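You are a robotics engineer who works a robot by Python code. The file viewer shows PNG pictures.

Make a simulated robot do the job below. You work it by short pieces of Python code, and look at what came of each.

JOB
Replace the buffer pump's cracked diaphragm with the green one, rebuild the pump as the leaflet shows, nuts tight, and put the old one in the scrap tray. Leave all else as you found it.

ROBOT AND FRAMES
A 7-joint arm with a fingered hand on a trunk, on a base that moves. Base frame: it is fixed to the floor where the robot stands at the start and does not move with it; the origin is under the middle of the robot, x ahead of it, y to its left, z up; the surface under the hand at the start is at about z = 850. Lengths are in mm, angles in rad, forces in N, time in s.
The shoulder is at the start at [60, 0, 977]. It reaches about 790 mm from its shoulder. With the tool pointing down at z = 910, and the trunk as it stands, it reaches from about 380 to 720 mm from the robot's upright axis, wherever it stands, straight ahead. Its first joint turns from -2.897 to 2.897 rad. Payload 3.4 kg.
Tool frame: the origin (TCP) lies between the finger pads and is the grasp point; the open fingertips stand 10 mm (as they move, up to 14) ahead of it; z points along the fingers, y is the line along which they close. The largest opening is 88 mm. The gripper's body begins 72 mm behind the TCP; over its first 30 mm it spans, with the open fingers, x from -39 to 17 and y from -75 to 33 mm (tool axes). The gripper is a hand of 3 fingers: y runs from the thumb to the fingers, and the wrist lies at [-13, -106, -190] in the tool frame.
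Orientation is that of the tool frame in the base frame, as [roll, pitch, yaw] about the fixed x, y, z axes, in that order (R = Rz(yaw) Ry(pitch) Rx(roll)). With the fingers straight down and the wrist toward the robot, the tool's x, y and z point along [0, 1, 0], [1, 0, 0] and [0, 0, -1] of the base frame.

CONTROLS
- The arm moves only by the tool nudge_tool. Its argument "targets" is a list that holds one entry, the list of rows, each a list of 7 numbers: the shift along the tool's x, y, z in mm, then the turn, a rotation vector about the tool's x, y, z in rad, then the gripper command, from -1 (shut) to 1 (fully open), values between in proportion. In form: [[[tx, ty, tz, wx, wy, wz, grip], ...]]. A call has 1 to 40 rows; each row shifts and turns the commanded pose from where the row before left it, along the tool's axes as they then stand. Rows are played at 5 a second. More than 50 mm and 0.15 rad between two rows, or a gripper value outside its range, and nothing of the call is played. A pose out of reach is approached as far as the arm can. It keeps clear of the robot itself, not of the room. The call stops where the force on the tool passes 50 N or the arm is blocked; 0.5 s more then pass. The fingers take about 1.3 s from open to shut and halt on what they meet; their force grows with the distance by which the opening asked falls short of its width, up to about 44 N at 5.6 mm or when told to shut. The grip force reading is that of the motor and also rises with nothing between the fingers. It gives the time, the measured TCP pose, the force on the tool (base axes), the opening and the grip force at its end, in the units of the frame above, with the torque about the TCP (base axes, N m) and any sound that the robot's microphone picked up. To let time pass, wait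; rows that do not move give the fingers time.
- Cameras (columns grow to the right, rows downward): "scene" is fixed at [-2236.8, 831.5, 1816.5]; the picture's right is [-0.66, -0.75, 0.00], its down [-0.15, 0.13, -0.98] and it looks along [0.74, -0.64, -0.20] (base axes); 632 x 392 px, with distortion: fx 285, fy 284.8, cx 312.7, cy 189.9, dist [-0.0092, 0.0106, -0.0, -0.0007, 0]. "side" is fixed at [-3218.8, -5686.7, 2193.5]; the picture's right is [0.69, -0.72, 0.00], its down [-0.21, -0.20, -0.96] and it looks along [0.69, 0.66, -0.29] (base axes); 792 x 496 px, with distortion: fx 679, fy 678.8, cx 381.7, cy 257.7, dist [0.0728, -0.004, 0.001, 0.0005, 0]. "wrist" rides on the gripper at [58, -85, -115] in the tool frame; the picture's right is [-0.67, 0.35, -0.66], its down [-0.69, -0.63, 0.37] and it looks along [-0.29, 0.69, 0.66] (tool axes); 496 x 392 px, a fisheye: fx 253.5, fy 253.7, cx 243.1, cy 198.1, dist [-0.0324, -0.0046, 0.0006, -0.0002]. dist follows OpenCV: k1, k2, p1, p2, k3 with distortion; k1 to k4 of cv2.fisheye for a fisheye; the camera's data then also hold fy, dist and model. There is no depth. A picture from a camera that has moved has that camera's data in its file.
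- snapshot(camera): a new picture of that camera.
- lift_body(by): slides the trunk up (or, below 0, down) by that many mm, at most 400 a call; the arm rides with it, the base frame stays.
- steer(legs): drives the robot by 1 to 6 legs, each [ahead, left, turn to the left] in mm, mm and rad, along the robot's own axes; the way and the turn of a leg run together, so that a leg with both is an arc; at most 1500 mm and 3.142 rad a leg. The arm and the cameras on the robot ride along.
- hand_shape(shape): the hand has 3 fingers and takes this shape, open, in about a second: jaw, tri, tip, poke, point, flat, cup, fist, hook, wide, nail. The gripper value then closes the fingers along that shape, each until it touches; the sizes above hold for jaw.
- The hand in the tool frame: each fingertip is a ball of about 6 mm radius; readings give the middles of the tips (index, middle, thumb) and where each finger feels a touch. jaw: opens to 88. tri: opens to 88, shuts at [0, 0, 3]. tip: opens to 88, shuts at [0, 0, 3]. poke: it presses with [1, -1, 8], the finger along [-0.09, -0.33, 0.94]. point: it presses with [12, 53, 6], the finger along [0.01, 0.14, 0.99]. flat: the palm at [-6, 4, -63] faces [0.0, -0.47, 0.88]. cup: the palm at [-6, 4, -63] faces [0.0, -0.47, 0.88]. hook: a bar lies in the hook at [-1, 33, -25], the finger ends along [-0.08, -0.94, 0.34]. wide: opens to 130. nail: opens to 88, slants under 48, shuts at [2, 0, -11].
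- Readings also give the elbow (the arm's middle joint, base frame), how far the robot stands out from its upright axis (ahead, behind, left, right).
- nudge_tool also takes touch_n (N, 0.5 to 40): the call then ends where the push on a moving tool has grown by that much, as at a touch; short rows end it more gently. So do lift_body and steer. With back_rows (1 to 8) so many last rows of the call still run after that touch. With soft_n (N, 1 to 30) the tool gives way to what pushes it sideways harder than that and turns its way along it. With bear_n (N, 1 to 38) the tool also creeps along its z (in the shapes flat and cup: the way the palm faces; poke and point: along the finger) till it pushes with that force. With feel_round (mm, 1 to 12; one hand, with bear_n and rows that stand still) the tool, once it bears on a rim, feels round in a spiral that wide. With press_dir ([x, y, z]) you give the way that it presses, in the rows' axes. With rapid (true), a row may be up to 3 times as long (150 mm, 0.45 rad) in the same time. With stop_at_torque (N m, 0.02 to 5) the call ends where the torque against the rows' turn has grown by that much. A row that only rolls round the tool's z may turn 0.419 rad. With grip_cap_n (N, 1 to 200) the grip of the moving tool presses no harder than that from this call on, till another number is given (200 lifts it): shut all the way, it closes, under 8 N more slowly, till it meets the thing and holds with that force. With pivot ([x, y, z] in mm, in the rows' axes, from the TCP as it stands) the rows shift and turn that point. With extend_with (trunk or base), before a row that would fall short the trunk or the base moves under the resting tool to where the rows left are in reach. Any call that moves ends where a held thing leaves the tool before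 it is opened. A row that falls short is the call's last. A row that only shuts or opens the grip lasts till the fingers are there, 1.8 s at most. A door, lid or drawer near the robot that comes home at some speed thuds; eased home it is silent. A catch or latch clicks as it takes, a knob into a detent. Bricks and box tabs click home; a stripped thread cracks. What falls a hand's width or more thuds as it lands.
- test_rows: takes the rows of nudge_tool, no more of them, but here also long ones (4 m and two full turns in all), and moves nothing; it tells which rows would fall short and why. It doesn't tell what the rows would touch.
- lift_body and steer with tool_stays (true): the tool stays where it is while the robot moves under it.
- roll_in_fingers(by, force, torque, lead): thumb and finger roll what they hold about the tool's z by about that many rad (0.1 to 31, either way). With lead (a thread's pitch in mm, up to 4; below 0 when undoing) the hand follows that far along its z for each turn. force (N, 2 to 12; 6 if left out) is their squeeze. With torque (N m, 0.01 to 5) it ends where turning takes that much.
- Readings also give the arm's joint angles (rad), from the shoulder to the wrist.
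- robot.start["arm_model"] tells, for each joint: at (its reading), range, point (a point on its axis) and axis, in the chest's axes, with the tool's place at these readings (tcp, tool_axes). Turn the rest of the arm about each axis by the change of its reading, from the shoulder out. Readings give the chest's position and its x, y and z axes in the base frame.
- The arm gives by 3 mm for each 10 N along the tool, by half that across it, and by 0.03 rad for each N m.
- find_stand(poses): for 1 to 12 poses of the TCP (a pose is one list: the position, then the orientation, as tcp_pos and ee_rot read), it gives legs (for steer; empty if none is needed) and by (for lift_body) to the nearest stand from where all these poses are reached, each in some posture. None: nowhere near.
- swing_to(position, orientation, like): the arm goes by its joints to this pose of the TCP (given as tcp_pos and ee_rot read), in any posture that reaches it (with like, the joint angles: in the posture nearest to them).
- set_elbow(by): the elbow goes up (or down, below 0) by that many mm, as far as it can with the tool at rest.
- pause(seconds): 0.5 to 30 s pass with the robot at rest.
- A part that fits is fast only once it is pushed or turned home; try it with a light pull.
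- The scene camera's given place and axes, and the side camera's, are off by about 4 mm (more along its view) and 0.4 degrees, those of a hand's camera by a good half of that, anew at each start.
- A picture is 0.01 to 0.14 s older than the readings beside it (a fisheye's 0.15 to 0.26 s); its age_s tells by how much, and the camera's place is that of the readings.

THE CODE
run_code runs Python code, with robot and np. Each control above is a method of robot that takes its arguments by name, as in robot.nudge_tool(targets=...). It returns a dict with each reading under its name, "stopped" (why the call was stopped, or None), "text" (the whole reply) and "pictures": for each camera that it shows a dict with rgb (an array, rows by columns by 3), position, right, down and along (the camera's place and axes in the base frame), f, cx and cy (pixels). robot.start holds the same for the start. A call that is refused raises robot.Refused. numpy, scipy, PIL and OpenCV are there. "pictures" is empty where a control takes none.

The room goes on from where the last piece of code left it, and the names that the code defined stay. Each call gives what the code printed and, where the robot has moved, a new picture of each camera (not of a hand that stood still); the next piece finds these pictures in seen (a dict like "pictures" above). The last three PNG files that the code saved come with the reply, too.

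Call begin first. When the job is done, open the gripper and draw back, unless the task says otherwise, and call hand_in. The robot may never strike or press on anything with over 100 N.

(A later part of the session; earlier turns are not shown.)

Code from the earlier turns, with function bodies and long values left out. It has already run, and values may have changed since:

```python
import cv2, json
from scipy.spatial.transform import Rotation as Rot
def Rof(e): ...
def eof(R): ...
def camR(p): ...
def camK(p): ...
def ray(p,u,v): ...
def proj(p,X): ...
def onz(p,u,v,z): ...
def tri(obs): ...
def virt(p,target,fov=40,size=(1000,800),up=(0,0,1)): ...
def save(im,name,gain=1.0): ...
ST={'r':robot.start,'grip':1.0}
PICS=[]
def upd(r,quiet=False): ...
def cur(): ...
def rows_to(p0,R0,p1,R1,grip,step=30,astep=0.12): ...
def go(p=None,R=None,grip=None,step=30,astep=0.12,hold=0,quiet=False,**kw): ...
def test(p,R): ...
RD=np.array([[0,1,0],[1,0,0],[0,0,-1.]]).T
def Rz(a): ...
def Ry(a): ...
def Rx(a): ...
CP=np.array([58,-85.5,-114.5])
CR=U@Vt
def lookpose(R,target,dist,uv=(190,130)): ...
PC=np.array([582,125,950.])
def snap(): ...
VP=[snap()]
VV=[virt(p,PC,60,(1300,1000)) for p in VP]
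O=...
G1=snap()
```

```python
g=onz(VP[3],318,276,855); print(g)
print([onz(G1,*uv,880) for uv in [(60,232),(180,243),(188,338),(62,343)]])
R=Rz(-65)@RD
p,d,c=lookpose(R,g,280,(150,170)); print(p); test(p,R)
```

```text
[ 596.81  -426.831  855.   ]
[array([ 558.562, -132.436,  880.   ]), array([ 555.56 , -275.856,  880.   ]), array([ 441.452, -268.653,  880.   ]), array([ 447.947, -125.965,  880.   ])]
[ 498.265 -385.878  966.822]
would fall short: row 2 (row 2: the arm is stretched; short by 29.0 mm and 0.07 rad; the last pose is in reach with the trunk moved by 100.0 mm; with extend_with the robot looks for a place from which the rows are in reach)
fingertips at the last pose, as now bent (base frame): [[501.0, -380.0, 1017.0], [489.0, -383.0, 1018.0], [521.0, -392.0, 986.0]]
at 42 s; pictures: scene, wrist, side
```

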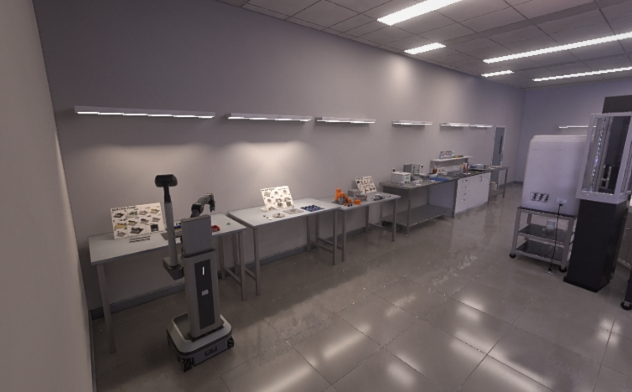

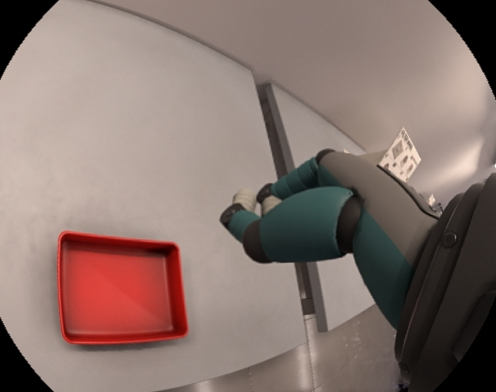

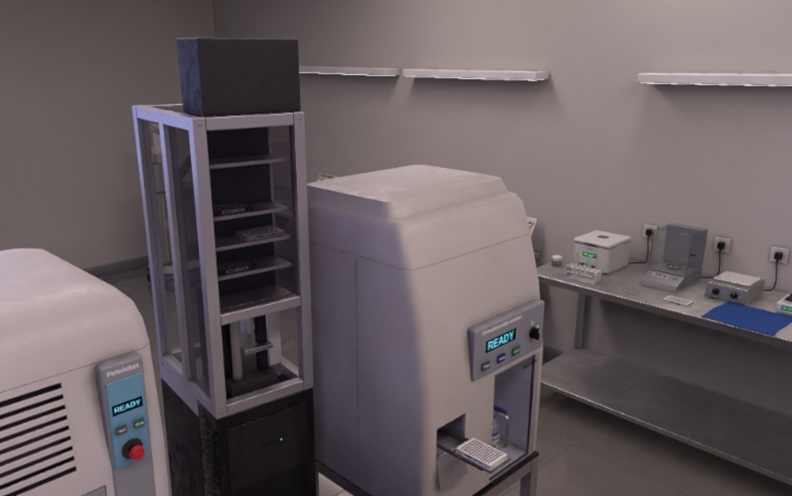

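```python
go([540,-60,1040],RD)
upd(robot.steer(legs=[[0,-380,0]]))
GP=[]
for R,dist,uv in [(RD,220,(150,180)),(Rz(50)@RD,220,(150,180))]:
    p,d,c=lookpose(R,g,dist,uv); print(p)
    go(p,R,hold=2); GP.append(snap())
GV=[virt(p,g,30,(900,700)) for p in GP]
save(np.hstack([v['rgb'] for v in GV]),'a.png',1.2)
```

```text
pos [ 539.8  -58.7 1039.4] rot [3.139 0.008 1.573] F [-0.5, 0.3, 1.1] T [-0.01, 0.01, 0.0] w 0.2 ff 0.0 stopped None
pos [ 541.3 -443.1 1039.5] rot [3.139 0.005 1.573] F [0.1, 0.3, 0.2] T [0.01, 0.0, -0.01] w 0.2 ff 0.3 stopped None
[ 558.077 -489.852  921.997]
pos [ 557.6 -488.4  924.6] rot [3.141 0.003 1.573] F [0.1, -0.8, -0.3] T [0.0, 0.0, 0.02] w 0.2 ff 0.1 stopped None
[ 620.19  -497.01   921.997]
pos [ 608.8 -495.6  921.3] rot [ 3.14  -0.004  2.308] F [-0.6, 0.3, 0.2] T [0.0, -0.01, -0.02] w 0.2 ff 0.0 stopped None
at 50 s; pictures: scene, wrist, side, a.png
```

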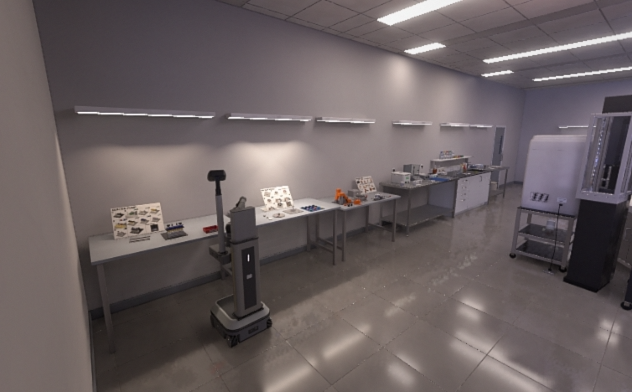

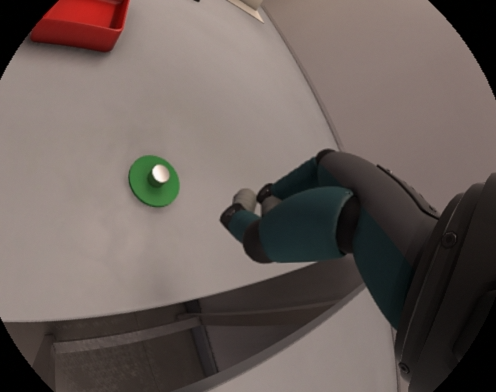

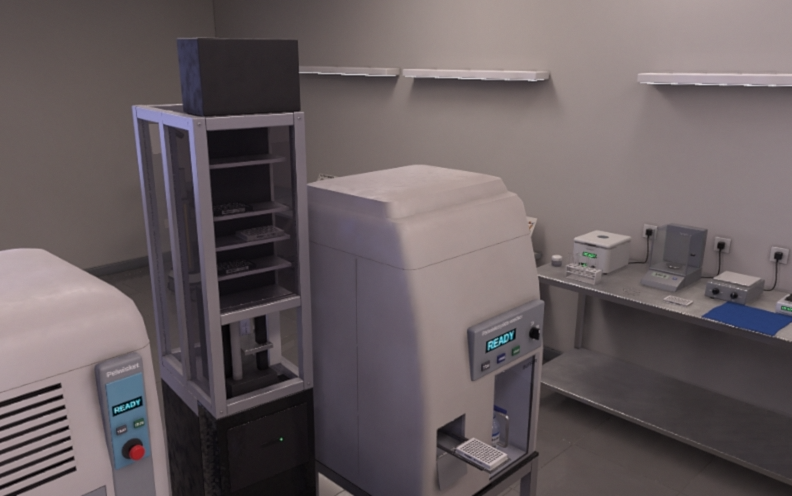

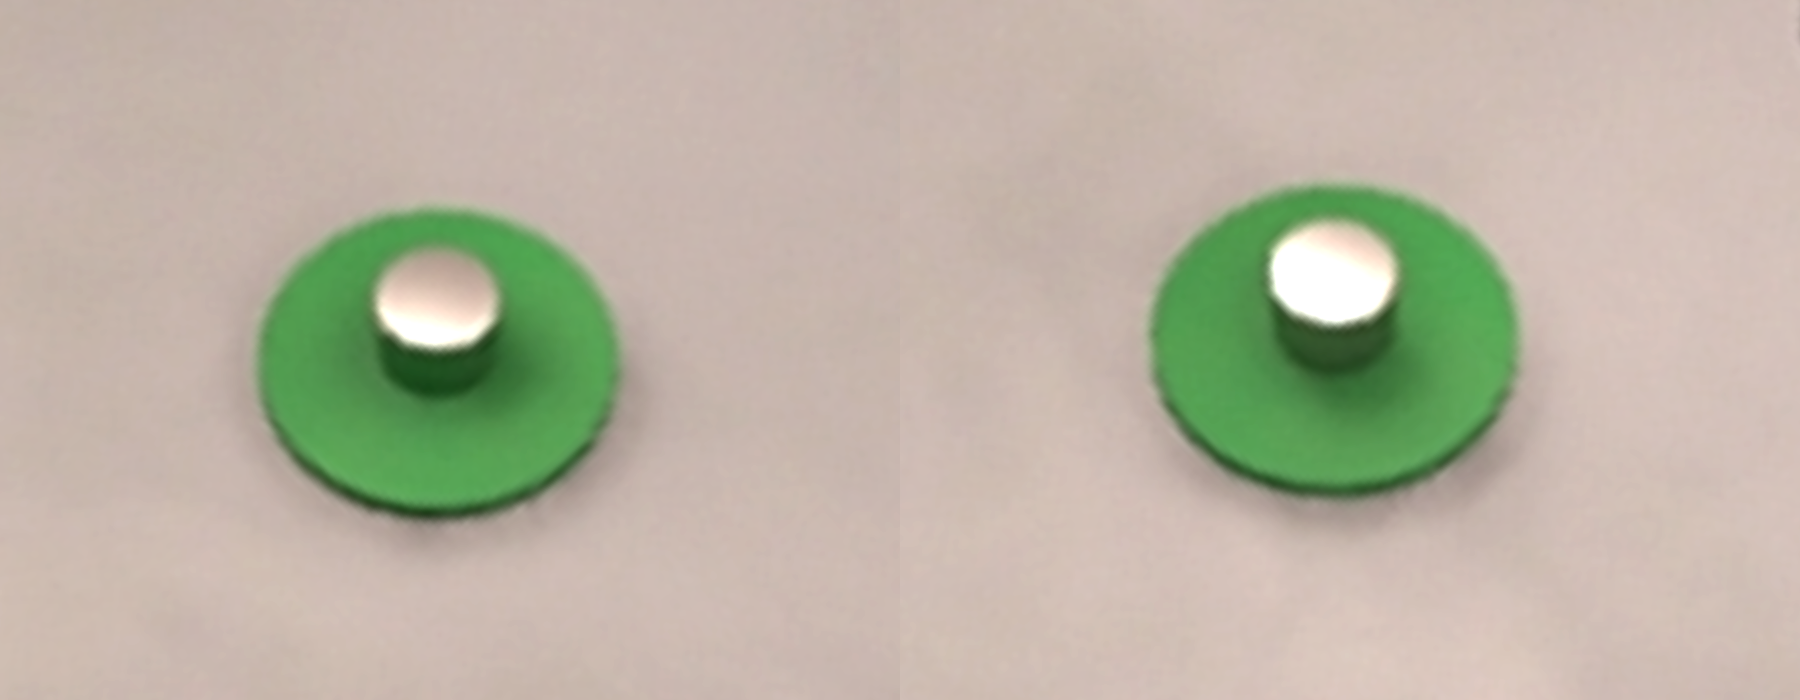

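```python
print(ST['r']['text'])
print(tri([(GV[0],437,298),(GV[1],433,272)]),tri([(GV[0],438,356),(GV[1],434,333)]))
from scipy.optimize import least_squares
def corr(p,dt,dw,ep=np.zeros(3),ew=np.zeros(3)):
    q=dict(p); Rt=p['Rt']
    q['position']=p['pos0']+Rt@dt+ep
    M=Rot.from_rotvec(ew).as_matrix()@Rt@Rot.from_rotvec(dw).as_matrix()@Rt.T@camR(p)
    q['right'],q['down'],q['along']=M.T
    return q
def prep(v,p):
    v['Rt']=camR(p)@CR.T; v['pos0']=0.5*(p['position']+p['tcp']+p['R']@CP)
views=VV+GV
for v,p in zip(views,VP+GP): prep(v,p)
O['hub']={4:(437,298),5:(433,272)}
names=list(O)
def fit(views,O):
    names=list(O)
    X0=np.array([tri([(views[i],*uv) for i,uv in O[k].items()])[0] for k in names]); n=len(views)
    def res(x):
        dt,dw=x[:3],x[3:6]; E=x[6:6+6*n].reshape(n,6); X=x[6+6*n:].reshape(-1,3)
        qs=[corr(v,dt,dw,e[:3],e[3:]) for v,e in zip(views,E)]
        r=[dt/2.0,dw/0.004,(E[:,:3]/0.6).ravel(),(E[:,3:]/0.0015).ravel()]
        for k,Xk in zip(names,X):
            for i,uv in O[k].items(): r.append((proj(qs[i],Xk)-uv)/(qs[i]['f']/253*(0.25 if k[:3] in('stu','por','scr','hub') else 0.6)))
        return np.concatenate(r)
    s=least_squares(res,np.r_[np.zeros(6+6*n),X0.ravel()],x_scale='jac')
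    C=np.linalg.inv(s.jac.T@s.jac); print('dt,dw',s.x[:6],'sd',np.sqrt(np.diag(C))[:6],'cost',2*s.cost,len(s.fun)-len(s.x))
    print(s.x[6:6+6*n].reshape(n,6))
    return s.x[:6],dict(zip(names,s.x[6+6*n:].reshape(-1,3)))
HE,XP=fit(views,O)
for k in XP: print(k,XP[k])
```

```text
t: 50.0
tcp_pos: [608.8, -495.6, 921.3]
ee_rot: [3.14, -0.004, 2.308]
wrist_force: [-0.6, 0.3, 0.2]
torque: [0.0, -0.01, -0.02]
grip_width: 0.2
finger_force: 0.0
shape: fist
fingertips: [[3.9, -3.8, -47.5], [-8.1, -6.2, -48.8], [17.2, 14.8, -17.7]]
joint angles: [0.791, 1.196, 0.733, 0.344, -0.052, 1.499, -1.283]
elbow: [291.9, -395.6, 1050.9]
out of reach, approached as far as the arm can: row 8 (row 8: the arm is stretched; short by 8.0 mm and 0.105 rad)
joints allow a turn about the tool's z of: [0.0, 0.0]
trunk travel left (down, up): [-450.0, 140.0]
robot x, y, heading: [40.3, -229.9, -0.001]
stands out: [609.0, 249.0, 267.0, 404.0]
chest position: [37.3, -235.2, 977.4]
chest axes: [[1.0, 0.0024, 0.0001], [-0.0024, 1.0, 0.0002], [-0.0001, -0.0002, 1.0]]
(array([ 595.281, -425.023,  870.215]), [array([-1.763, -6.718]), array([-2.308,  6.692])]) (array([ 595.259, -425.063,  857.317]), [array([-1.743, -6.418]), array([-2.248,  6.388])])
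dt,dw [-0.362 -1.392 -2.983  0.001  0.003 -0.004] sd [0.862 0.942 1.647 0.002 0.002 0.003] cost 74.7481163570005 63
[[ 0.405 -0.96   0.105  0.     0.    -0.001]
 [-0.09   0.808  0.589  0.     0.    -0.001]
 [ 0.244  0.18   0.052 -0.    -0.001  0.001]
 [-0.559 -0.029 -0.746 -0.     0.     0.001]
 [ 0.622  0.229  0.46   0.    -0.001  0.   ]
 [-0.622 -0.229 -0.46  -0.     0.001  0.   ]]
studL [580.196 178.432 978.382]
studR [577.005  72.076 978.04 ]
portL [578.909 145.738 981.571]
portR [577.797 104.739 981.317]
scrFL [542.672 216.968 858.879]
scrFR [537.166  36.062 858.379]
scrBL [732.077 210.789 860.012]
scrBR [726.454  31.608 860.443]
clFL [560.426 205.397 962.511]
clFR [555.206  45.973 963.55 ]
clBL [601.68  204.471 962.43 ]
blFL [551.63  193.485 956.477]
blFR [546.711  58.56  956.411]
gaFL [552.398 207.709 935.3  ]
gaFR [547.22   44.901 937.6  ]
yeFLb [550.605 193.06  917.198]
yeFRb [547.657  58.018 915.383]
whFLb [549.759 192.581 902.364]
boFL [547.331 197.258 900.769]
boFR [542.89   55.696 899.311]
hub [ 595.066 -424.59   871.901]
at 50 s; pictures: none, as the robot has not moved
```

```python
go([560,-470,940],RD)
ims=[]
for sh in ['tri','tip','nail','jaw']:
    r=upd(robot.hand_shape(shape=sh),True); print(sh,r['fingertips'],r['grip_width'])
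    r=go(grip=-0.4,hold=3,quiet=True); print('  ',r['fingertips'],r['grip_width']); p=snap(); p['tips']=np.array(r['fingertips'])
    q=dict(p); im=cv2.resize(p['rgb'][130:330,140:340],None,fx=4,fy=4,interpolation=cv2.INTER_CUBIC)
    Rt=camR(p)@CR.T
    for t in p['tips']:
        X=p['position']+Rt@(t-CP); uv=proj(p,X); rr=6/np.linalg.norm(t-CP)*253*4
        cv2.circle(im,(int((uv[0]-140+.5)*4),int((uv[1]-130+.5)*4)),int(rr),(255,255,0),1)
    ims.append(im)
save(np.vstack([np.hstack(ims[:2]),np.hstack(ims[2:])]),'a.png',1.3)
```

```text
pos [ 560.4 -472.   938.7] rot [3.141 0.003 1.568] F [-0.4, 0.5, -0.7] T [-0.01, -0.04, -0.01] w 0.2 ff 0.0 stopped None
tri [[8.0, 44.5, 3.7], [-6.7, 46.0, 3.7], [1.7, -46.5, 1.8]] 79.9
   [[8.2, 19.1, 4.4], [-8.6, 19.0, 2.8], [-0.3, -20.5, 2.8]] 25.0
tip [[0.4, 47.8, 2.8], [-7.6, -3.3, -37.1], [0.9, -49.0, 2.4]] 81.5
   [[0.5, 18.9, 4.2], [-7.4, -2.4, -40.7], [-0.4, -19.3, 3.0]] 22.7
nail [[-0.1, 47.3, 3.3], [-7.4, -2.4, -40.7], [0.7, -49.9, 2.5]] 80.5
   [[0.8, 18.1, -9.9], [-8.3, -3.5, -38.6], [0.2, -20.6, -12.7]] 26.2
jaw [[4.9, 47.6, 2.2], [-9.1, 46.2, 2.8], [0.5, -48.1, 1.7]] 78.6
   [[4.2, 19.0, 2.9], [-9.4, 19.6, 3.3], [0.1, -20.0, 2.2]] 26.5
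at 64 s; pictures: scene, wrist, side, a.png
```

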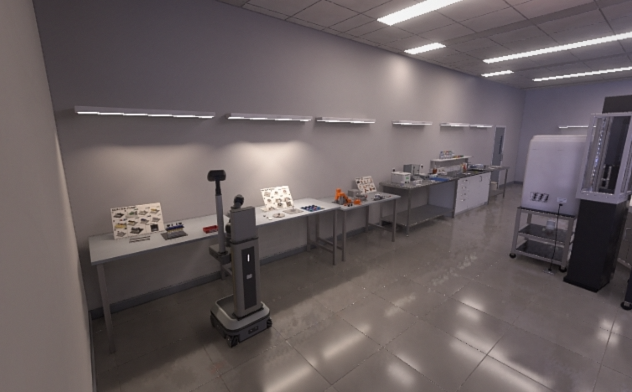

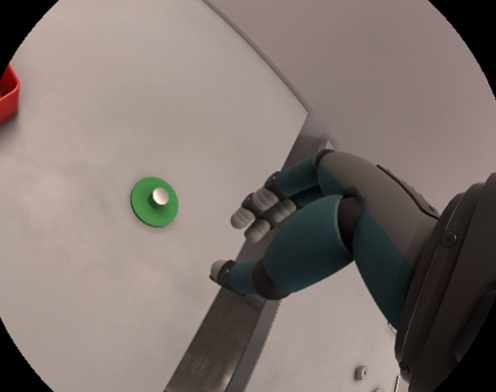

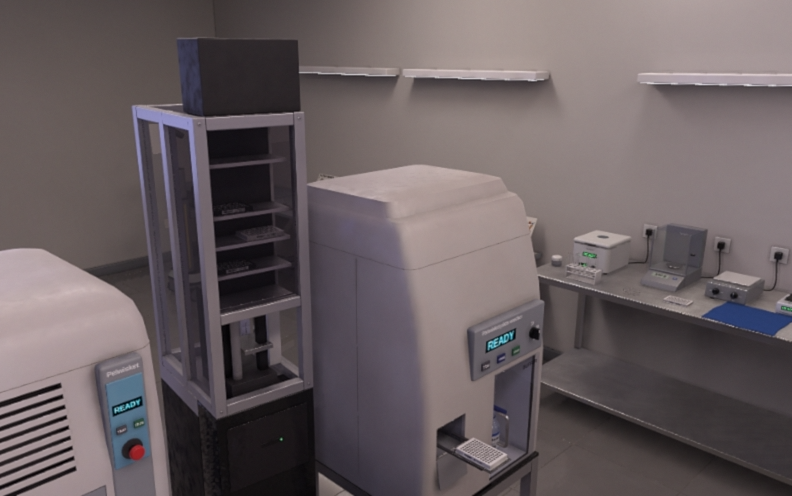

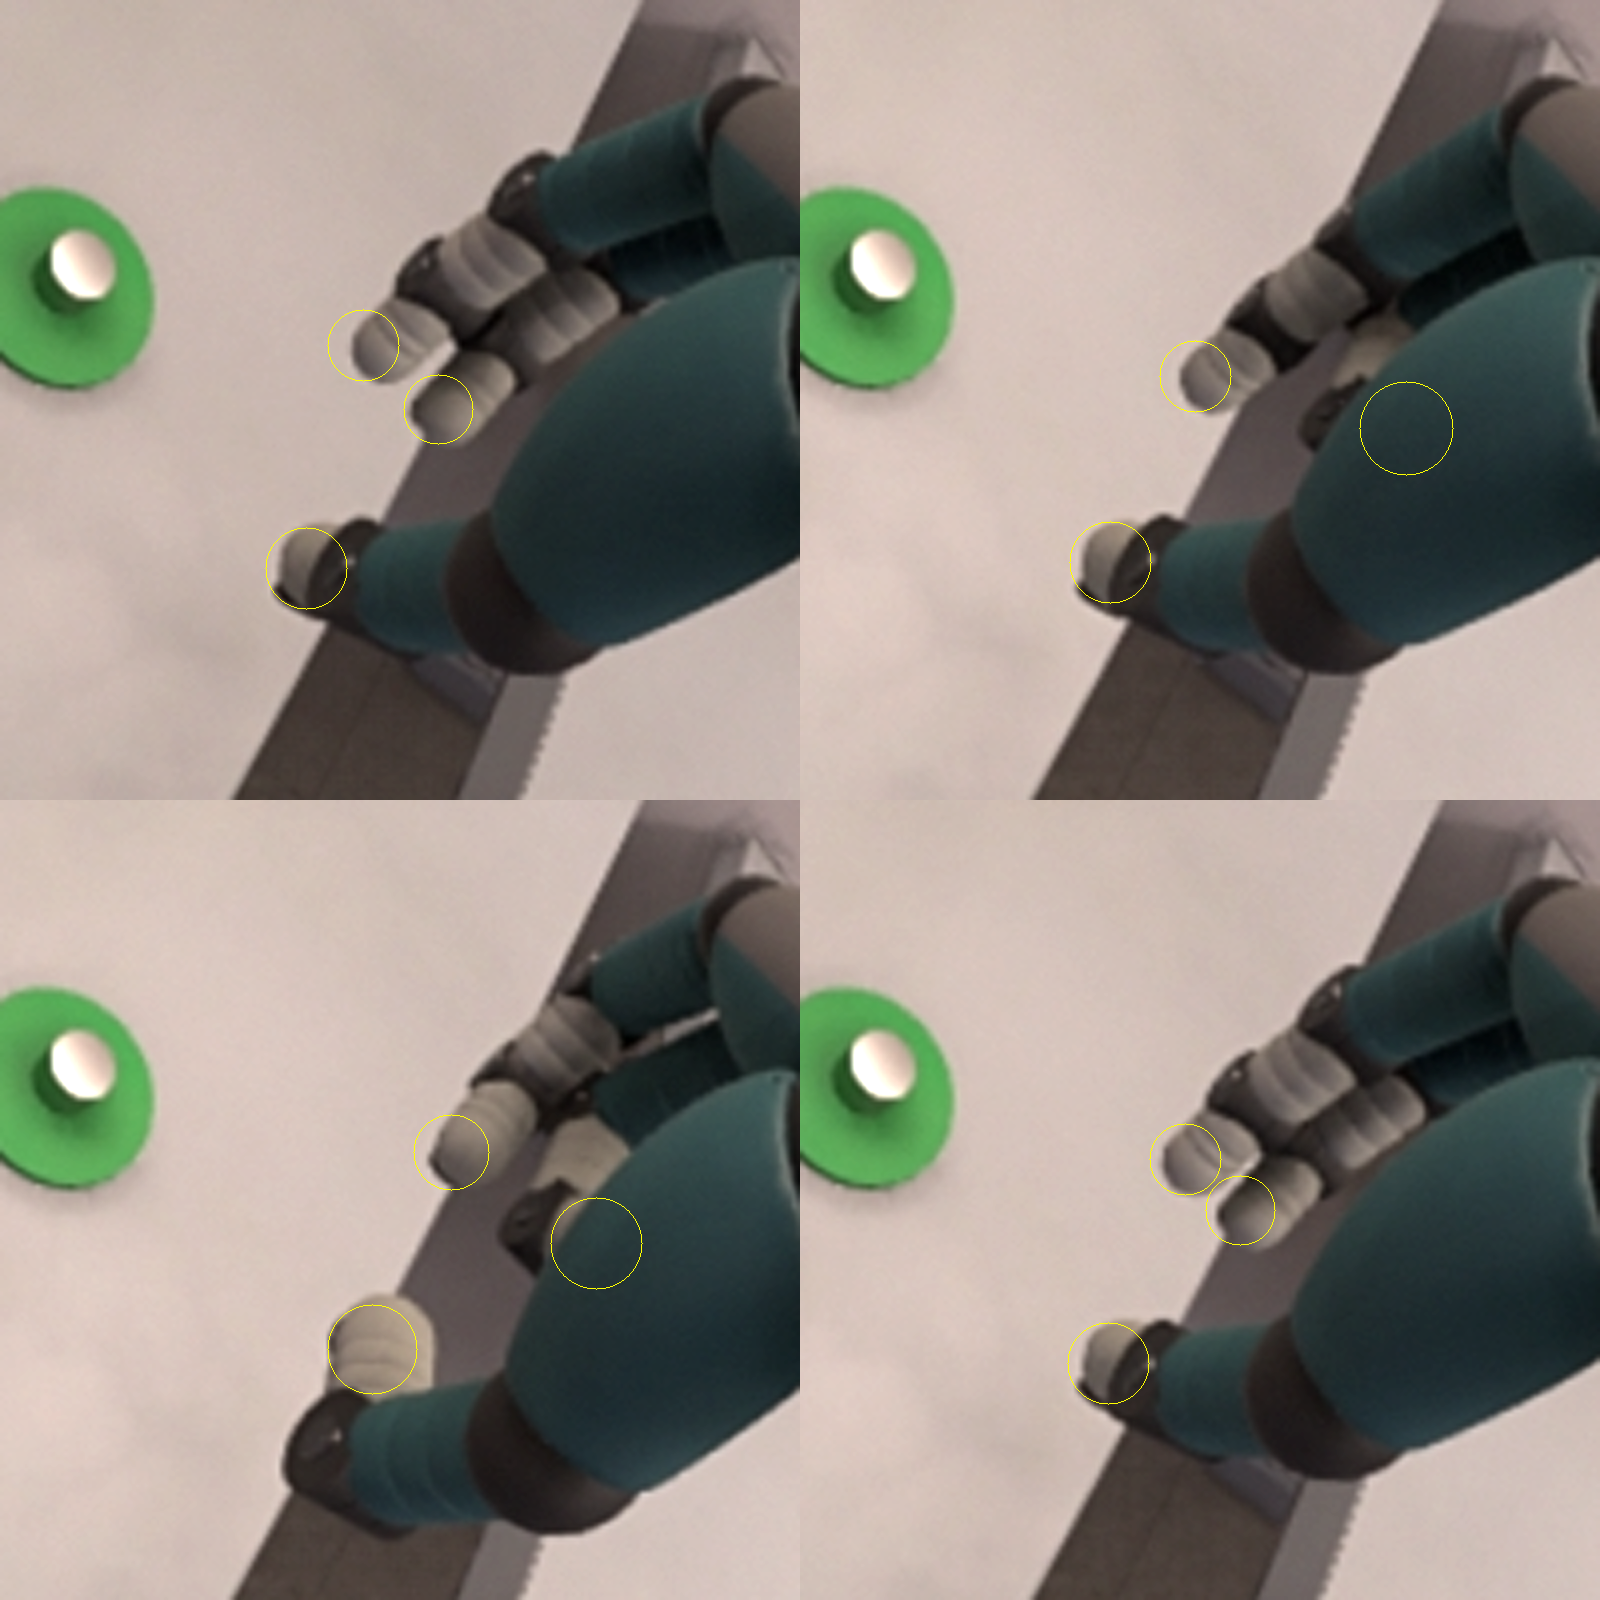

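```python
upd(robot.hand_shape(shape='tri'),True)
go([560,-480,875],RD,grip=-0.4,hold=2); T1=snap()
r=go([560,-480,850],RD,step=1.5,touch_n=2); print(r['text'])
T2=snap()
r=upd(robot.pause(seconds=1)); print(r['text'])
go([560,-480,900],RD)
```

```text
pos [ 561.3 -479.4  875.1] rot [ 3.136 -0.001  1.572] F [-0.8, -0.3, -0.1] T [0.04, 0.01, -0.01] w 24.2 ff 0.1 stopped None
pos [ 558.1 -479.1  860.5] rot [-3.141 -0.006  1.57 ] F [1.1, 0.4, 1.3] T [-0.02, 0.02, 0.01] w 24.8 ff 0.0 stopped stopped in row 13: the force on the tool changed by as much as was asked; the commanded pose now lies on the row's line, as far along as the tool got
t: 69.6
tcp_pos: [558.1, -479.1, 860.5]
ee_rot: [-3.141, -0.006, 1.57]
wrist_force: [1.1, 0.4, 1.3]
torque: [-0.02, 0.02, 0.01]
grip_width: 24.8
finger_force: 0.0
shape: tri
fingertips: [[6.5, 18.9, 3.5], [-7.1, 19.6, 3.4], [0.1, -19.8, 3.3]]
touch: [[9.7, 19.9, 10.4], -, [2.6, -23.0, 10.4]]
joint angles: [1.14, 0.613, 0.667, 1.616, 0.047, 0.494, -0.698]
elbow: [189.2, -380.6, 1173.5]
joints allow a turn about the tool's z of: [2.443, -1.222]
trunk travel left (down, up): [-450.0, 140.0]
robot x, y, heading: [40.3, -229.9, -0.001]
stands out: [571.0, 249.0, 267.0, 312.0]
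chest position: [37.1, -235.0, 976.8]
chest axes: [[1.0, 0.0024, 0.0003], [-0.0024, 1.0, 0.0], [-0.0003, 0.0, 1.0]]
stopped in row 13: the force on the tool changed by as much as was asked; the commanded pose now lies on the row's line, as far along as the tool got
pos [ 558.1 -479.1  860.5] rot [-3.141 -0.006  1.57 ] F [-0.1, -0.5, 0.8] T [0.0, -0.05, -0.01] w 26.0 ff 0.2 stopped None
t: 70.6
tcp_pos: [558.1, -479.1, 860.5]
ee_rot: [-3.141, -0.006, 1.57]
wrist_force: [-0.1, -0.5, 0.8]
mean force: [0.18, 0.19, 0.83]
torque: [0.0, -0.05, -0.01]
grip_width: 26.0
finger_force: 0.2
shape: tri
fingertips: [[6.5, 18.9, 3.5], [-7.1, 19.6, 3.4], [-0.3, -19.9, 1.6]]
touch: [[8.9, 20.2, 9.9], -, -]
joint angles: [1.14, 0.613, 0.667, 1.616, 0.047, 0.494, -0.698]
elbow: [189.2, -380.6, 1173.5]
trunk travel left (down, up): [-450.0, 140.0]
robot x, y, heading: [40.3, -229.9, -0.001]
stands out: [571.0, 249.0, 267.0, 312.0]
chest position: [37.1, -235.0, 976.8]
chest axes: [[1.0, 0.0024, 0.0003], [-0.0024, 1.0, 0.0], [-0.0003, 0.0, 1.0]]
pos [ 559.5 -480.3  899.8] rot [3.141 0.005 1.574] F [-0.7, -0.3, 0.0] T [-0.04, 0.02, 0.01] w 24.0 ff 0.1 stopped None
at 72 s; pictures: scene, wrist, side
```

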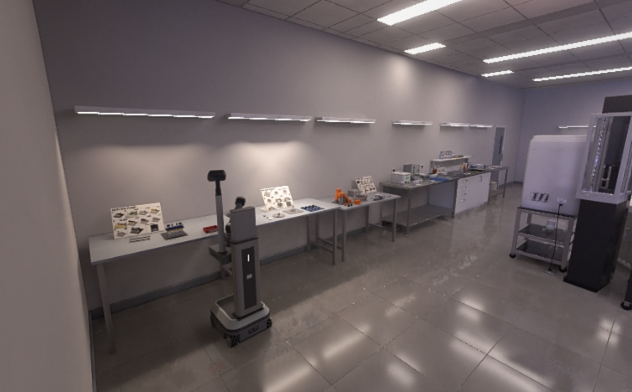

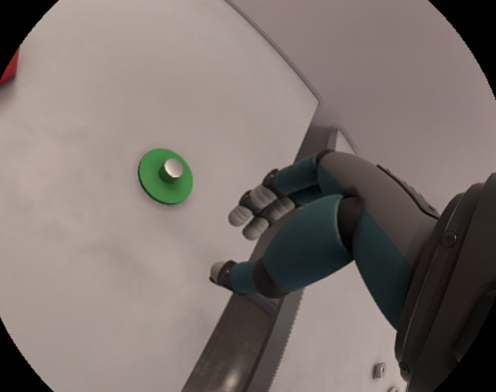

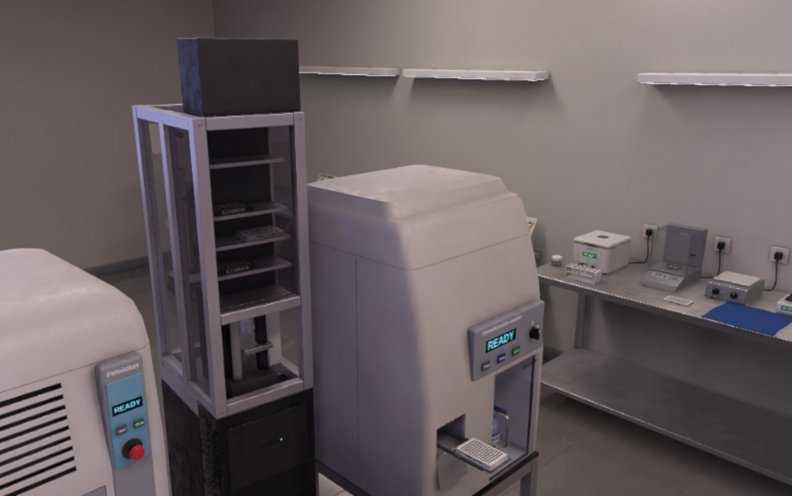

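```python
import time
g=np.array([595,-425,856.])
CAL=[GP[0],GP[1],T1,T2]+[p for p in PICS if 'tips' in p][:1]
go([560,-470,940],RD)
for R,dist,uv in [(Rz(-45)@RD,200,(190,230)),(Rz(-20)@Ry(-25)@RD,200,(170,170)),(Rx(25)@RD,200,(170,230)),(Rx(-25)@RD,210,(190,170)),(Rz(10)@Ry(15)@RD,200,(200,210)),(Rz(35)@Ry(-10)@RD,200,(200,210)),(RD,300,(200,210))]:
    p,d,c=lookpose(R,g,dist,uv)
    if p[2]<895: 
        p,d,c=lookpose(R,g,dist+(895-p[2])/(-d[2]),uv)
    r=go(p,R,hold=2); CAL.append(snap())
    if 'out of reach' in r['text']: print('short')
save(np.vstack([np.hstack([virt(p,g,28,(400,330))['rgb'] for p in CAL[i:i+4]]) for i in (0,4,8)]),'a.png')
```

```text
pos [ 560.8 -469.1  940.4] rot [-3.134 -0.002  1.571] F [-0.4, -0.3, 0.9] T [0.01, 0.03, -0.01] w 24.0 ff 0.1 stopped None
pos [ 572.7 -421.1  905.8] rot [ 3.14  -0.005  0.787] F [0.6, 0.5, -0.9] T [-0.01, -0.02, 0.0] w 24.0 ff 0.0 stopped None
pos [ 486.2 -446.9  896.2] rot [2.704 0.004 1.223] F [-0.3, 0.5, 0.4] T [-0.01, -0.01, -0.02] w 24.0 ff 0.0 stopped None
pos [ 584.9 -471.9  896.9] rot [-3.139 -0.437  1.568] F [0.0, 1.6, -0.5] T [0.0, 0.0, -0.01] w 24.0 ff 0.0 stopped None
pos [ 539.4 -448.6  911.8] rot [3.134 0.435 1.567] F [-0.3, -0.5, 0.6] T [-0.02, -0.01, -0.02] w 24.0 ff 0.2 stopped None
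pos [ 575.1 -445.4  903.6] rot [-2.876  0.001  1.743] F [0.1, -0.1, 0.3] T [0.0, 0.01, 0.01] w 24.0 ff 0.1 stopped None
pos [ 569.7 -463.7  895.1] rot [2.963 0.005 2.187] F [-0.2, 0.4, 0.5] T [-0.01, 0.0, 0.01] w 24.0 ff 0.1 stopped None
pos [ 501.5 -421.9  975.1] rot [-3.137  0.     1.571] F [0.4, 0.3, 0.2] T [-0.01, -0.03, -0.03] w 24.0 ff 0.1 stopped None
at 87 s; pictures: scene, wrist, side, a.png
```

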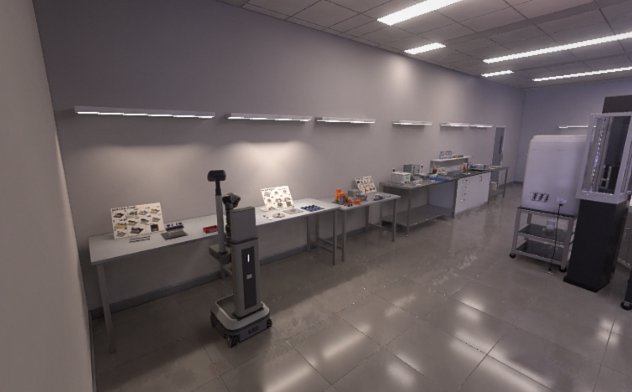

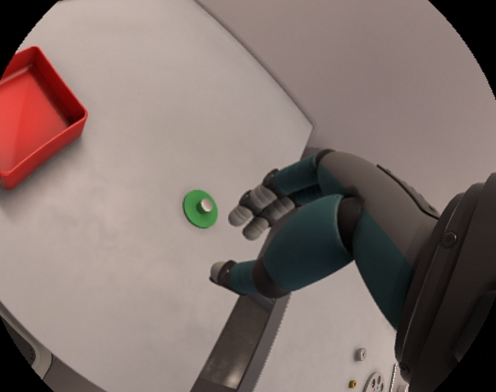

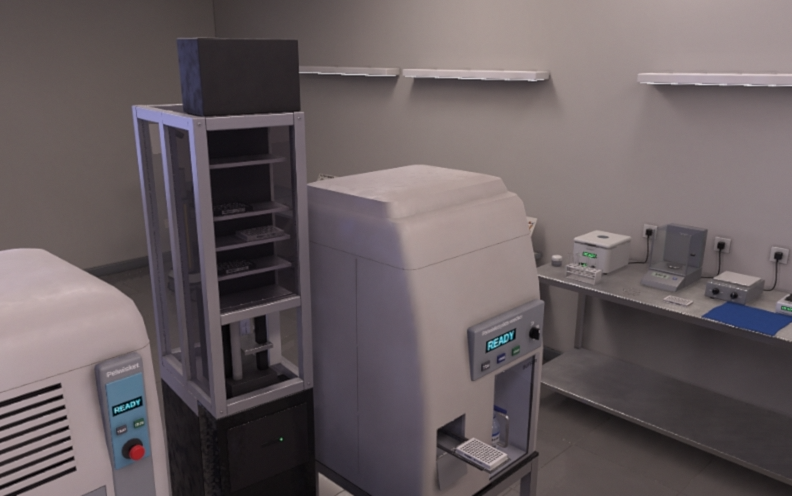

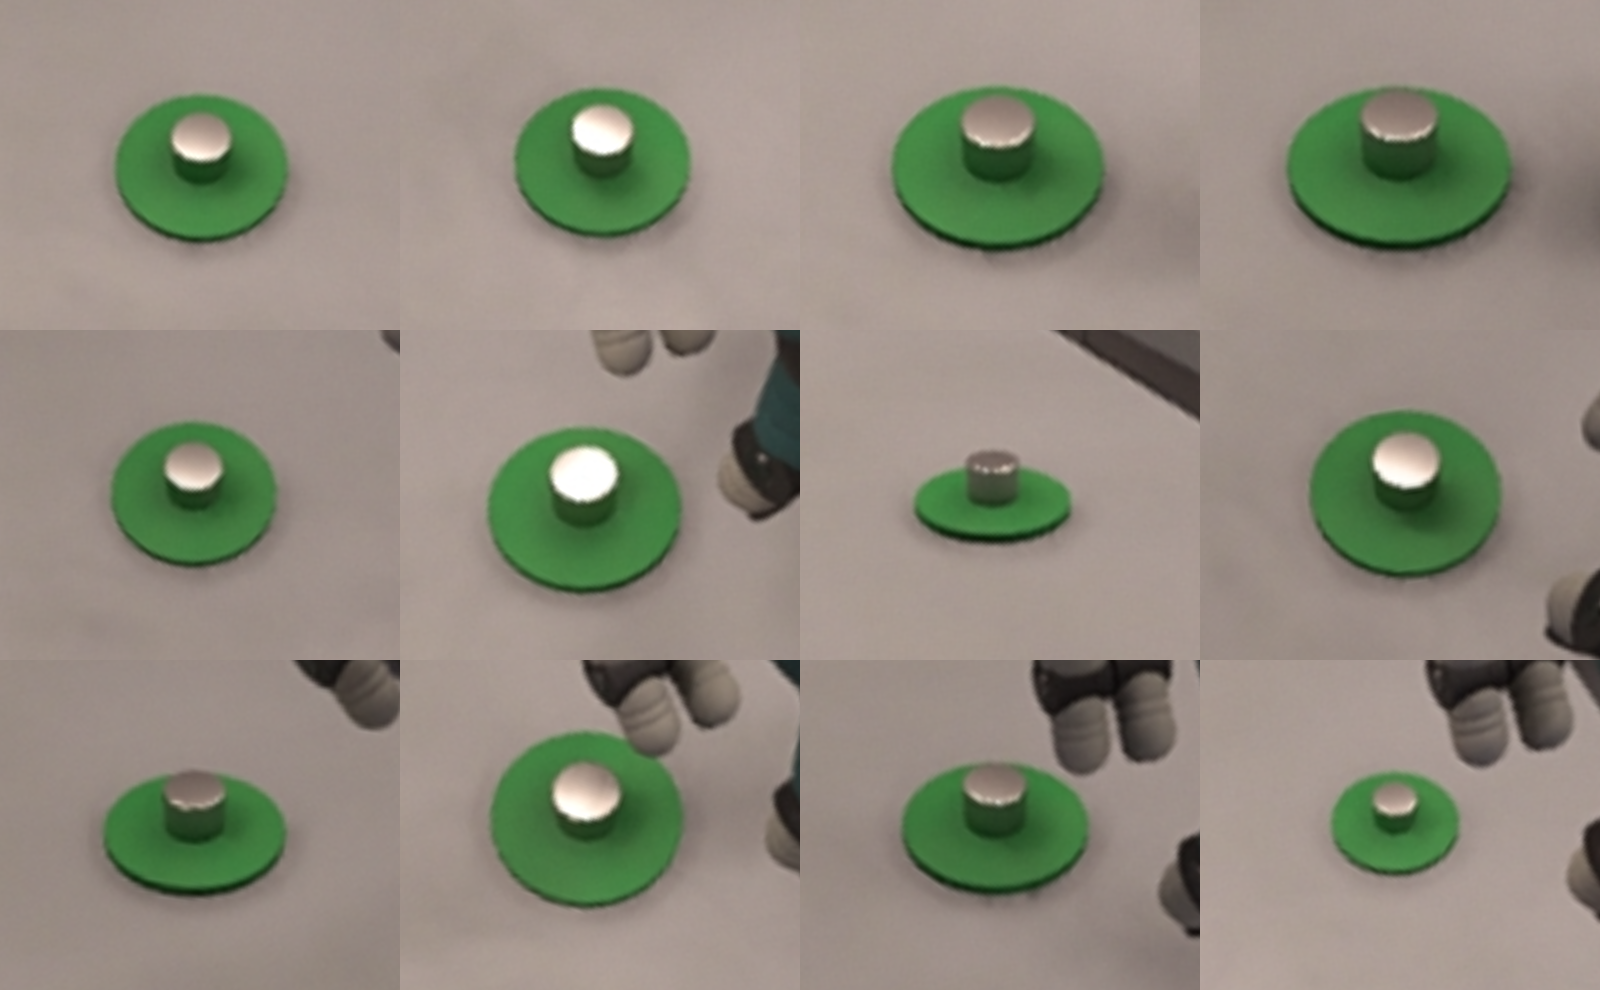

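```python
def rays(p,uv):
    uv=np.asarray(uv,float); x=(uv[:,0]-p['cx'])/p['f']; y=(uv[:,1]-p['cy'])/p['fy']
    if p['model']=='fisheye':
        td=np.hypot(x,y)+1e-12; th=td.copy(); k=p['dist']
        for i in range(12): th=td/(1+k[0]*th**2+k[1]*th**4+k[2]*th**6+k[3]*th**8)
        d=np.stack([x/td*np.sin(th),y/td*np.sin(th),np.cos(th)],1)
    else:
        d=np.stack([x,y,np.ones_like(x)],1); d/=np.linalg.norm(d,axis=1)[:,None]
    return d@camR(p).T
def onzs(p,uv,z):
    d=rays(p,uv); return p['position']+d*((z-p['position'][2])/d[:,2])[:,None]
CV=[];CT=[]
for p in CAL:
    v=virt(p,g,28,(800,660)); prep(v,p); im=v['rgb'].astype(float)
    s=im[...,1]-im[...,0]; hi=np.median(s[s>0.6*s.max()]); 
    m=(s>0.45*hi).astype(np.uint8)
    cs,_=cv2.findContours(m,cv2.RETR_EXTERNAL,cv2.CHAIN_APPROX_NONE); c=max(cs,key=len)[:,0,:].astype(float)
    X=onzs(v,c,854)[:,:2]
    f=least_squares(lambda x:np.linalg.norm(X-x[:2],axis=1)-x[2],[595,-425,23],loss='cauchy',f_scale=0.3)
    ok=np.abs(np.linalg.norm(X-f.x[:2],axis=1)-f.x[2])<0.6
    c=c[ok]; c=c[::max(1,len(c)//30)]
    print(f.x,ok.mean()); CV.append(v); CT.append(c)
def fit2():
    O2={k:o for k,o in O.items() if k!='hub'}; names=list(O2); views=VV+CV; n=len(views)
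    X0=np.array([tri([(views[i],*uv) for i,uv in O2[k].items()])[0] for k in names])
    def res(x):
        dt,dw=x[:3],x[3:6]; G=x[6:10]; E=x[10:10+6*n].reshape(n,6); X=x[10+6*n:].reshape(-1,3)
        qs=[corr(v,dt,dw,e[:3],e[3:]) for v,e in zip(views,E)]
        r=[dt/2.5,dw/0.005,(E[:,:3]/0.6).ravel(),(E[:,3:]/0.0012).ravel(),[(G[2]-853.3)/ZS]]
        for k,Xk in zip(names,X):
            for i,uv in O2[k].items(): r.append((proj(qs[i],Xk)-uv)/(qs[i]['f']/253*(0.25 if k[:3] in('stu','por','scr','hub') else 0.6)))
        for q,c in zip(qs[4:],CT): r.append((np.linalg.norm(onzs(q,c,G[2])[:,:2]-G[:2],axis=1)-G[3])/0.5)
        return np.concatenate(r)
    s=least_squares(res,np.r_[np.zeros(6),595,-425,854,23,np.zeros(6*n),X0.ravel()],x_scale='jac')
    C=np.linalg.inv(s.jac.T@s.jac); print('dt,dw',s.x[:3],s.x[3:6]*1000,'G',s.x[6:10],'sd',np.sqrt(np.diag(C))[:10],'cost',2*s.cost,len(s.fun)-len(s.x))
    print(s.x[10:10+6*n].reshape(n,6)[:,:3].std(0))
    return s.x[:6],s.x[6:10],dict(zip(names,s.x[10+6*n:].reshape(-1,3)))
ZS=20; fit2()
ZS=0.8; HE,GG,XP=fit2()
for k in XP: print(k,XP[k])
```

```text
[ 597.156 -425.24    24.015] 1.0
[ 598.403 -422.615   24.311] 1.0
[ 598.592 -424.522   24.386] 0.9971698113207547
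[ 599.15  -424.806   24.435] 0.7150956768249468
[ 598.487 -423.471   24.169] 1.0
[ 598.392 -422.517   24.144] 1.0
[ 597.271 -423.422   24.683] 0.6140127388535032
[ 598.757 -424.701   24.201] 1.0
[ 597.185 -424.403   24.283] 0.7051756007393716
[ 600.01  -423.17    24.131] 0.9560229445506692
[ 598.243 -422.716   24.78 ] 0.5908667287977633
[ 599.668 -424.443   24.149] 1.0
dt,dw [-1.24  -0.025 -0.26 ] [ 9.072  1.366 -9.248] G [ 597.306 -423.98   852.892   24.229] sd [0.669 0.691 1.057 0.002 0.002 0.003 0.476 0.463 0.808 0.113] cost 204.8845457444475 429
[0.563 0.602 0.644]
dt,dw [-1.211  0.002 -0.435] [ 9.065  1.367 -9.132] G [ 597.309 -423.964  853.098   24.226] sd [0.664 0.688 0.937 0.002 0.002 0.003 0.476 0.461 0.569 0.113] cost 205.01315881305229 429
[0.568 0.596 0.641]
studL [580.201 177.744 975.34 ]
studR [577.615  71.754 975.124]
portL [579.104 145.179 978.577]
portR [578.221 104.332 978.377]
scrFL [542.156 216.368 854.678]
scrFR [537.245  35.282 855.798]
scrBL [731.151 210.628 855.568]
scrBR [726.883  31.449 856.04 ]
clFL [560.255 204.483 959.657]
clFR [555.879  45.567 960.969]
clBL [601.395 203.798 959.267]
blFL [551.508 192.563 953.725]
blFR [547.284  58.056 953.888]
gaFL [552.087 206.686 932.592]
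gaFR [547.799  44.327 934.938]
yeFLb [550.178 192.126 914.688]
yeFRb [548.052  57.373 912.658]
whFLb [549.246 191.639 899.884]
boFL [546.79  196.288 898.321]
boFR [543.221  54.932 896.563]
at 87 s; pictures: none, as the robot has not moved
```

```python
def calib(p):
    prep(p,p); q=corr(p,HE[:3],HE[3:]); 
    q['Rtool']=p['Rt']; q['ptool']=p['pos0']-p['Rt']@CP
    return q
def snap():
    r=robot.snapshot(camera='wrist'); p=r['pictures']['wrist']; p['tcp'],p['R']=cur(); q=calib(p); PICS.append(q); return q
def crop(p,name=None,box=(130,140,330,340),s=5,gain=1.3):
    im=cv2.resize(p['rgb'][box[1]:box[3],box[0]:box[2]],None,fx=s,fy=s,interpolation=cv2.INTER_CUBIC)
    if name: save(im,name,gain)
    return im
def info(keys=('fingertips','touch','mean force')):
    for l in ST['r']['text'].split('\n'):
        if l.startswith(keys) or not any(l.startswith(k) for k in ('t:','tcp_pos','ee_rot','wrist_force','torque','grip_width','finger_force','shape','fingertips','joint angles','elbow','joints allow','trunk travel','robot x','stands out','chest','mean force','touch')): print('   ',l)
go([597.3,-424,900],RD,grip=-0.25)
go([597.3,-424,865],RD,step=6,hold=2,touch_n=4); info()
p=snap(); print(p['ptool']); save(virt(p,[597.3,-424,860],35,(900,800)),'a.png',1.3)
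```

```text
pos [ 597.9 -425.3  901.4] rot [-3.141 -0.004  1.563] F [0.2, -0.3, -0.2] T [-0.04, 0.01, 0.0] w 29.0 ff 0.1 stopped None
pos [ 595.4 -423.6  865.4] rot [ 3.14  -0.003  1.573] F [-0.3, 0.0, 0.2] T [0.0, 0.01, 0.01] w 29.3 ff 0.1 stopped None
    mean force: [0.04, 0.17, 0.16]
    fingertips: [[6.8, 21.9, 4.2], [-6.8, 22.0, 3.4], [-1.5, -23.4, 2.8]]
    touch: [[9.4, 23.4, 9.5], -, -]
[ 595.655 -423.956  864.797]
at 90 s; pictures: scene, wrist, side, a.png
```

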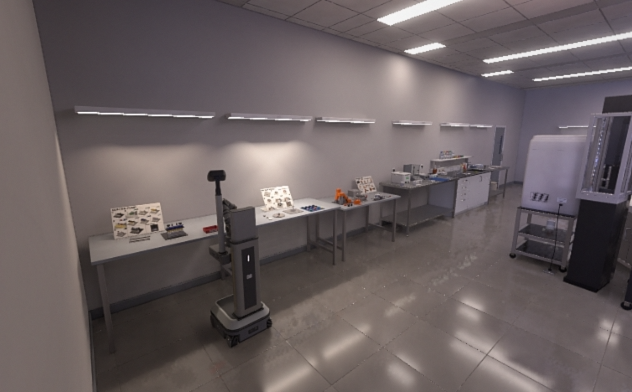

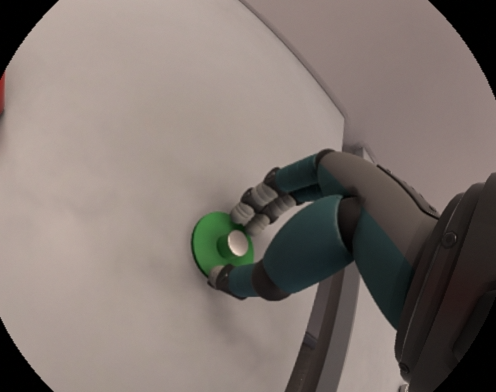

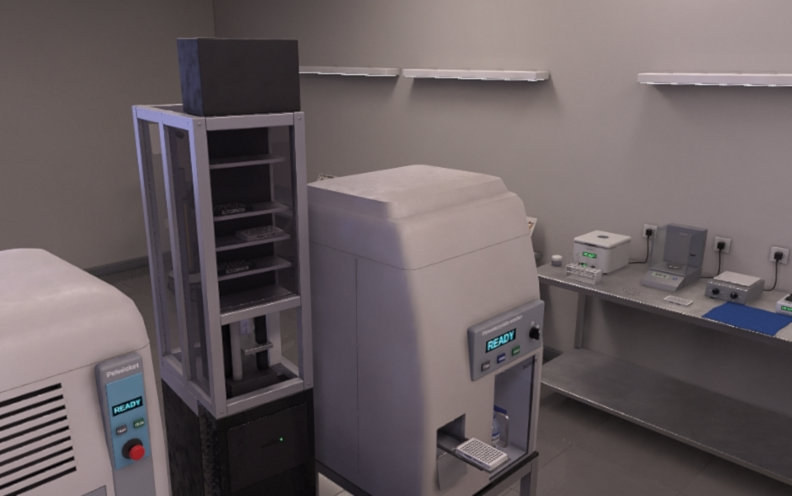

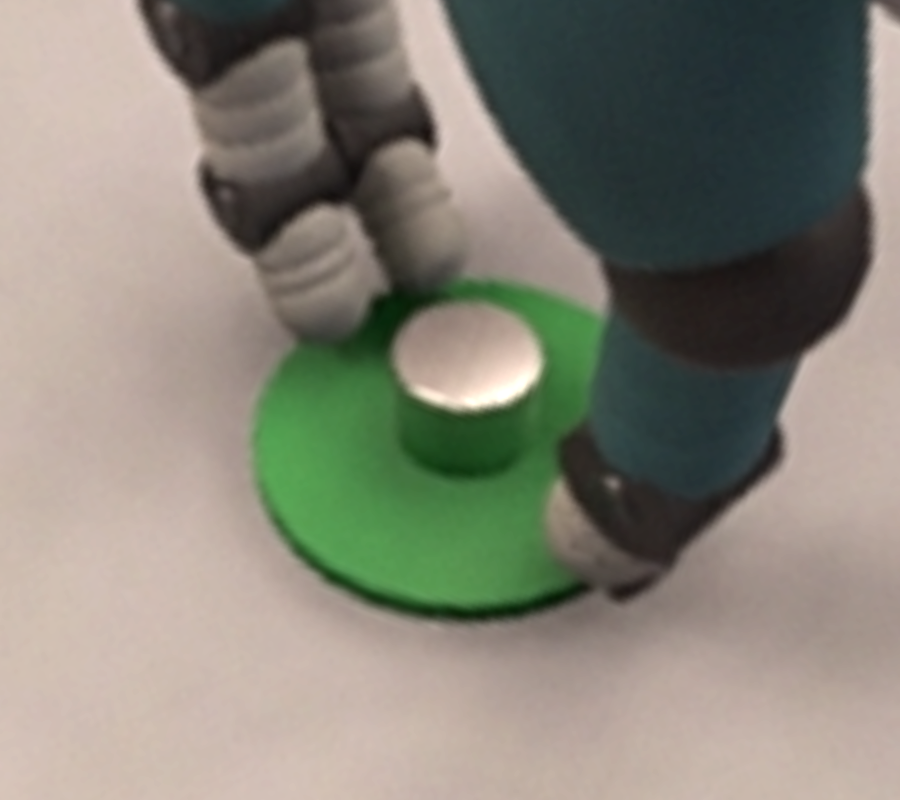

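```python
def rel(d=(0,0,0),grip=None,n=1,hold=0,w=(0,0,0),quiet=False,**kw):
    # shift given in base axes, relative to the commanded pose
    p0,R0=cur()
    if grip is not None: ST['grip']=grip
    d=np.array(d,float); w=np.array(w,float)
    rows=[[*map(float,R0.T@d/n),*map(float,R0.T@w/n),float(ST['grip'])]]*n+[[0,0,0,0,0,0,float(ST['grip'])]]*hold
    return upd(robot.nudge_tool(targets=[rows],**kw),quiet)
rel([1.3,0,0.7])
rel(grip=-1,hold=3,grip_cap_n=10); info()
rel([0,0,30],n=5,hold=2); info()
p=snap(); HG=p; save(virt(p,p['ptool'],35,(900,800)),'a.png',1.3)
```

```text
pos [ 598.4 -423.3  863.4] rot [ 3.14  -0.003  1.573] F [0.2, 0.6, 0.0] T [0.01, 0.02, 0.02] w 29.3 ff 0.0 stopped None
pos [ 598.4 -423.5  863. ] rot [ 3.142 -0.003  1.573] F [0.1, -0.2, -0.7] T [0.02, 0.02, 0.05] w 18.6 ff 7.4 stopped None
    mean force: [0.3, -0.03, 1.04]
    fingertips: [[7.3, 17.1, 3.2], [-8.5, 6.2, 2.2], [1.1, -13.8, 2.1]]
    touch: [-, [-5.7, 4.0, 3.2], [0.3, -10.1, 3.2]]
pos [ 598.5 -423.6  893. ] rot [ 3.14  -0.003  1.573] F [1.1, -0.7, -0.9] T [0.01, -0.01, 0.02] w 7.6 ff 8.8 stopped None
    mean force: [-0.1, 0.14, -0.06]
    fingertips: [[7.9, 11.9, 2.8], [-7.4, -1.9, 1.5], [0.3, -10.5, 2.3]]
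    touch: [[6.3, 9.2, 2.8], [-4.0, -0.1, 0.8], [1.6, -6.3, 1.9]]
at 95 s; pictures: scene, wrist, side, a.png
```

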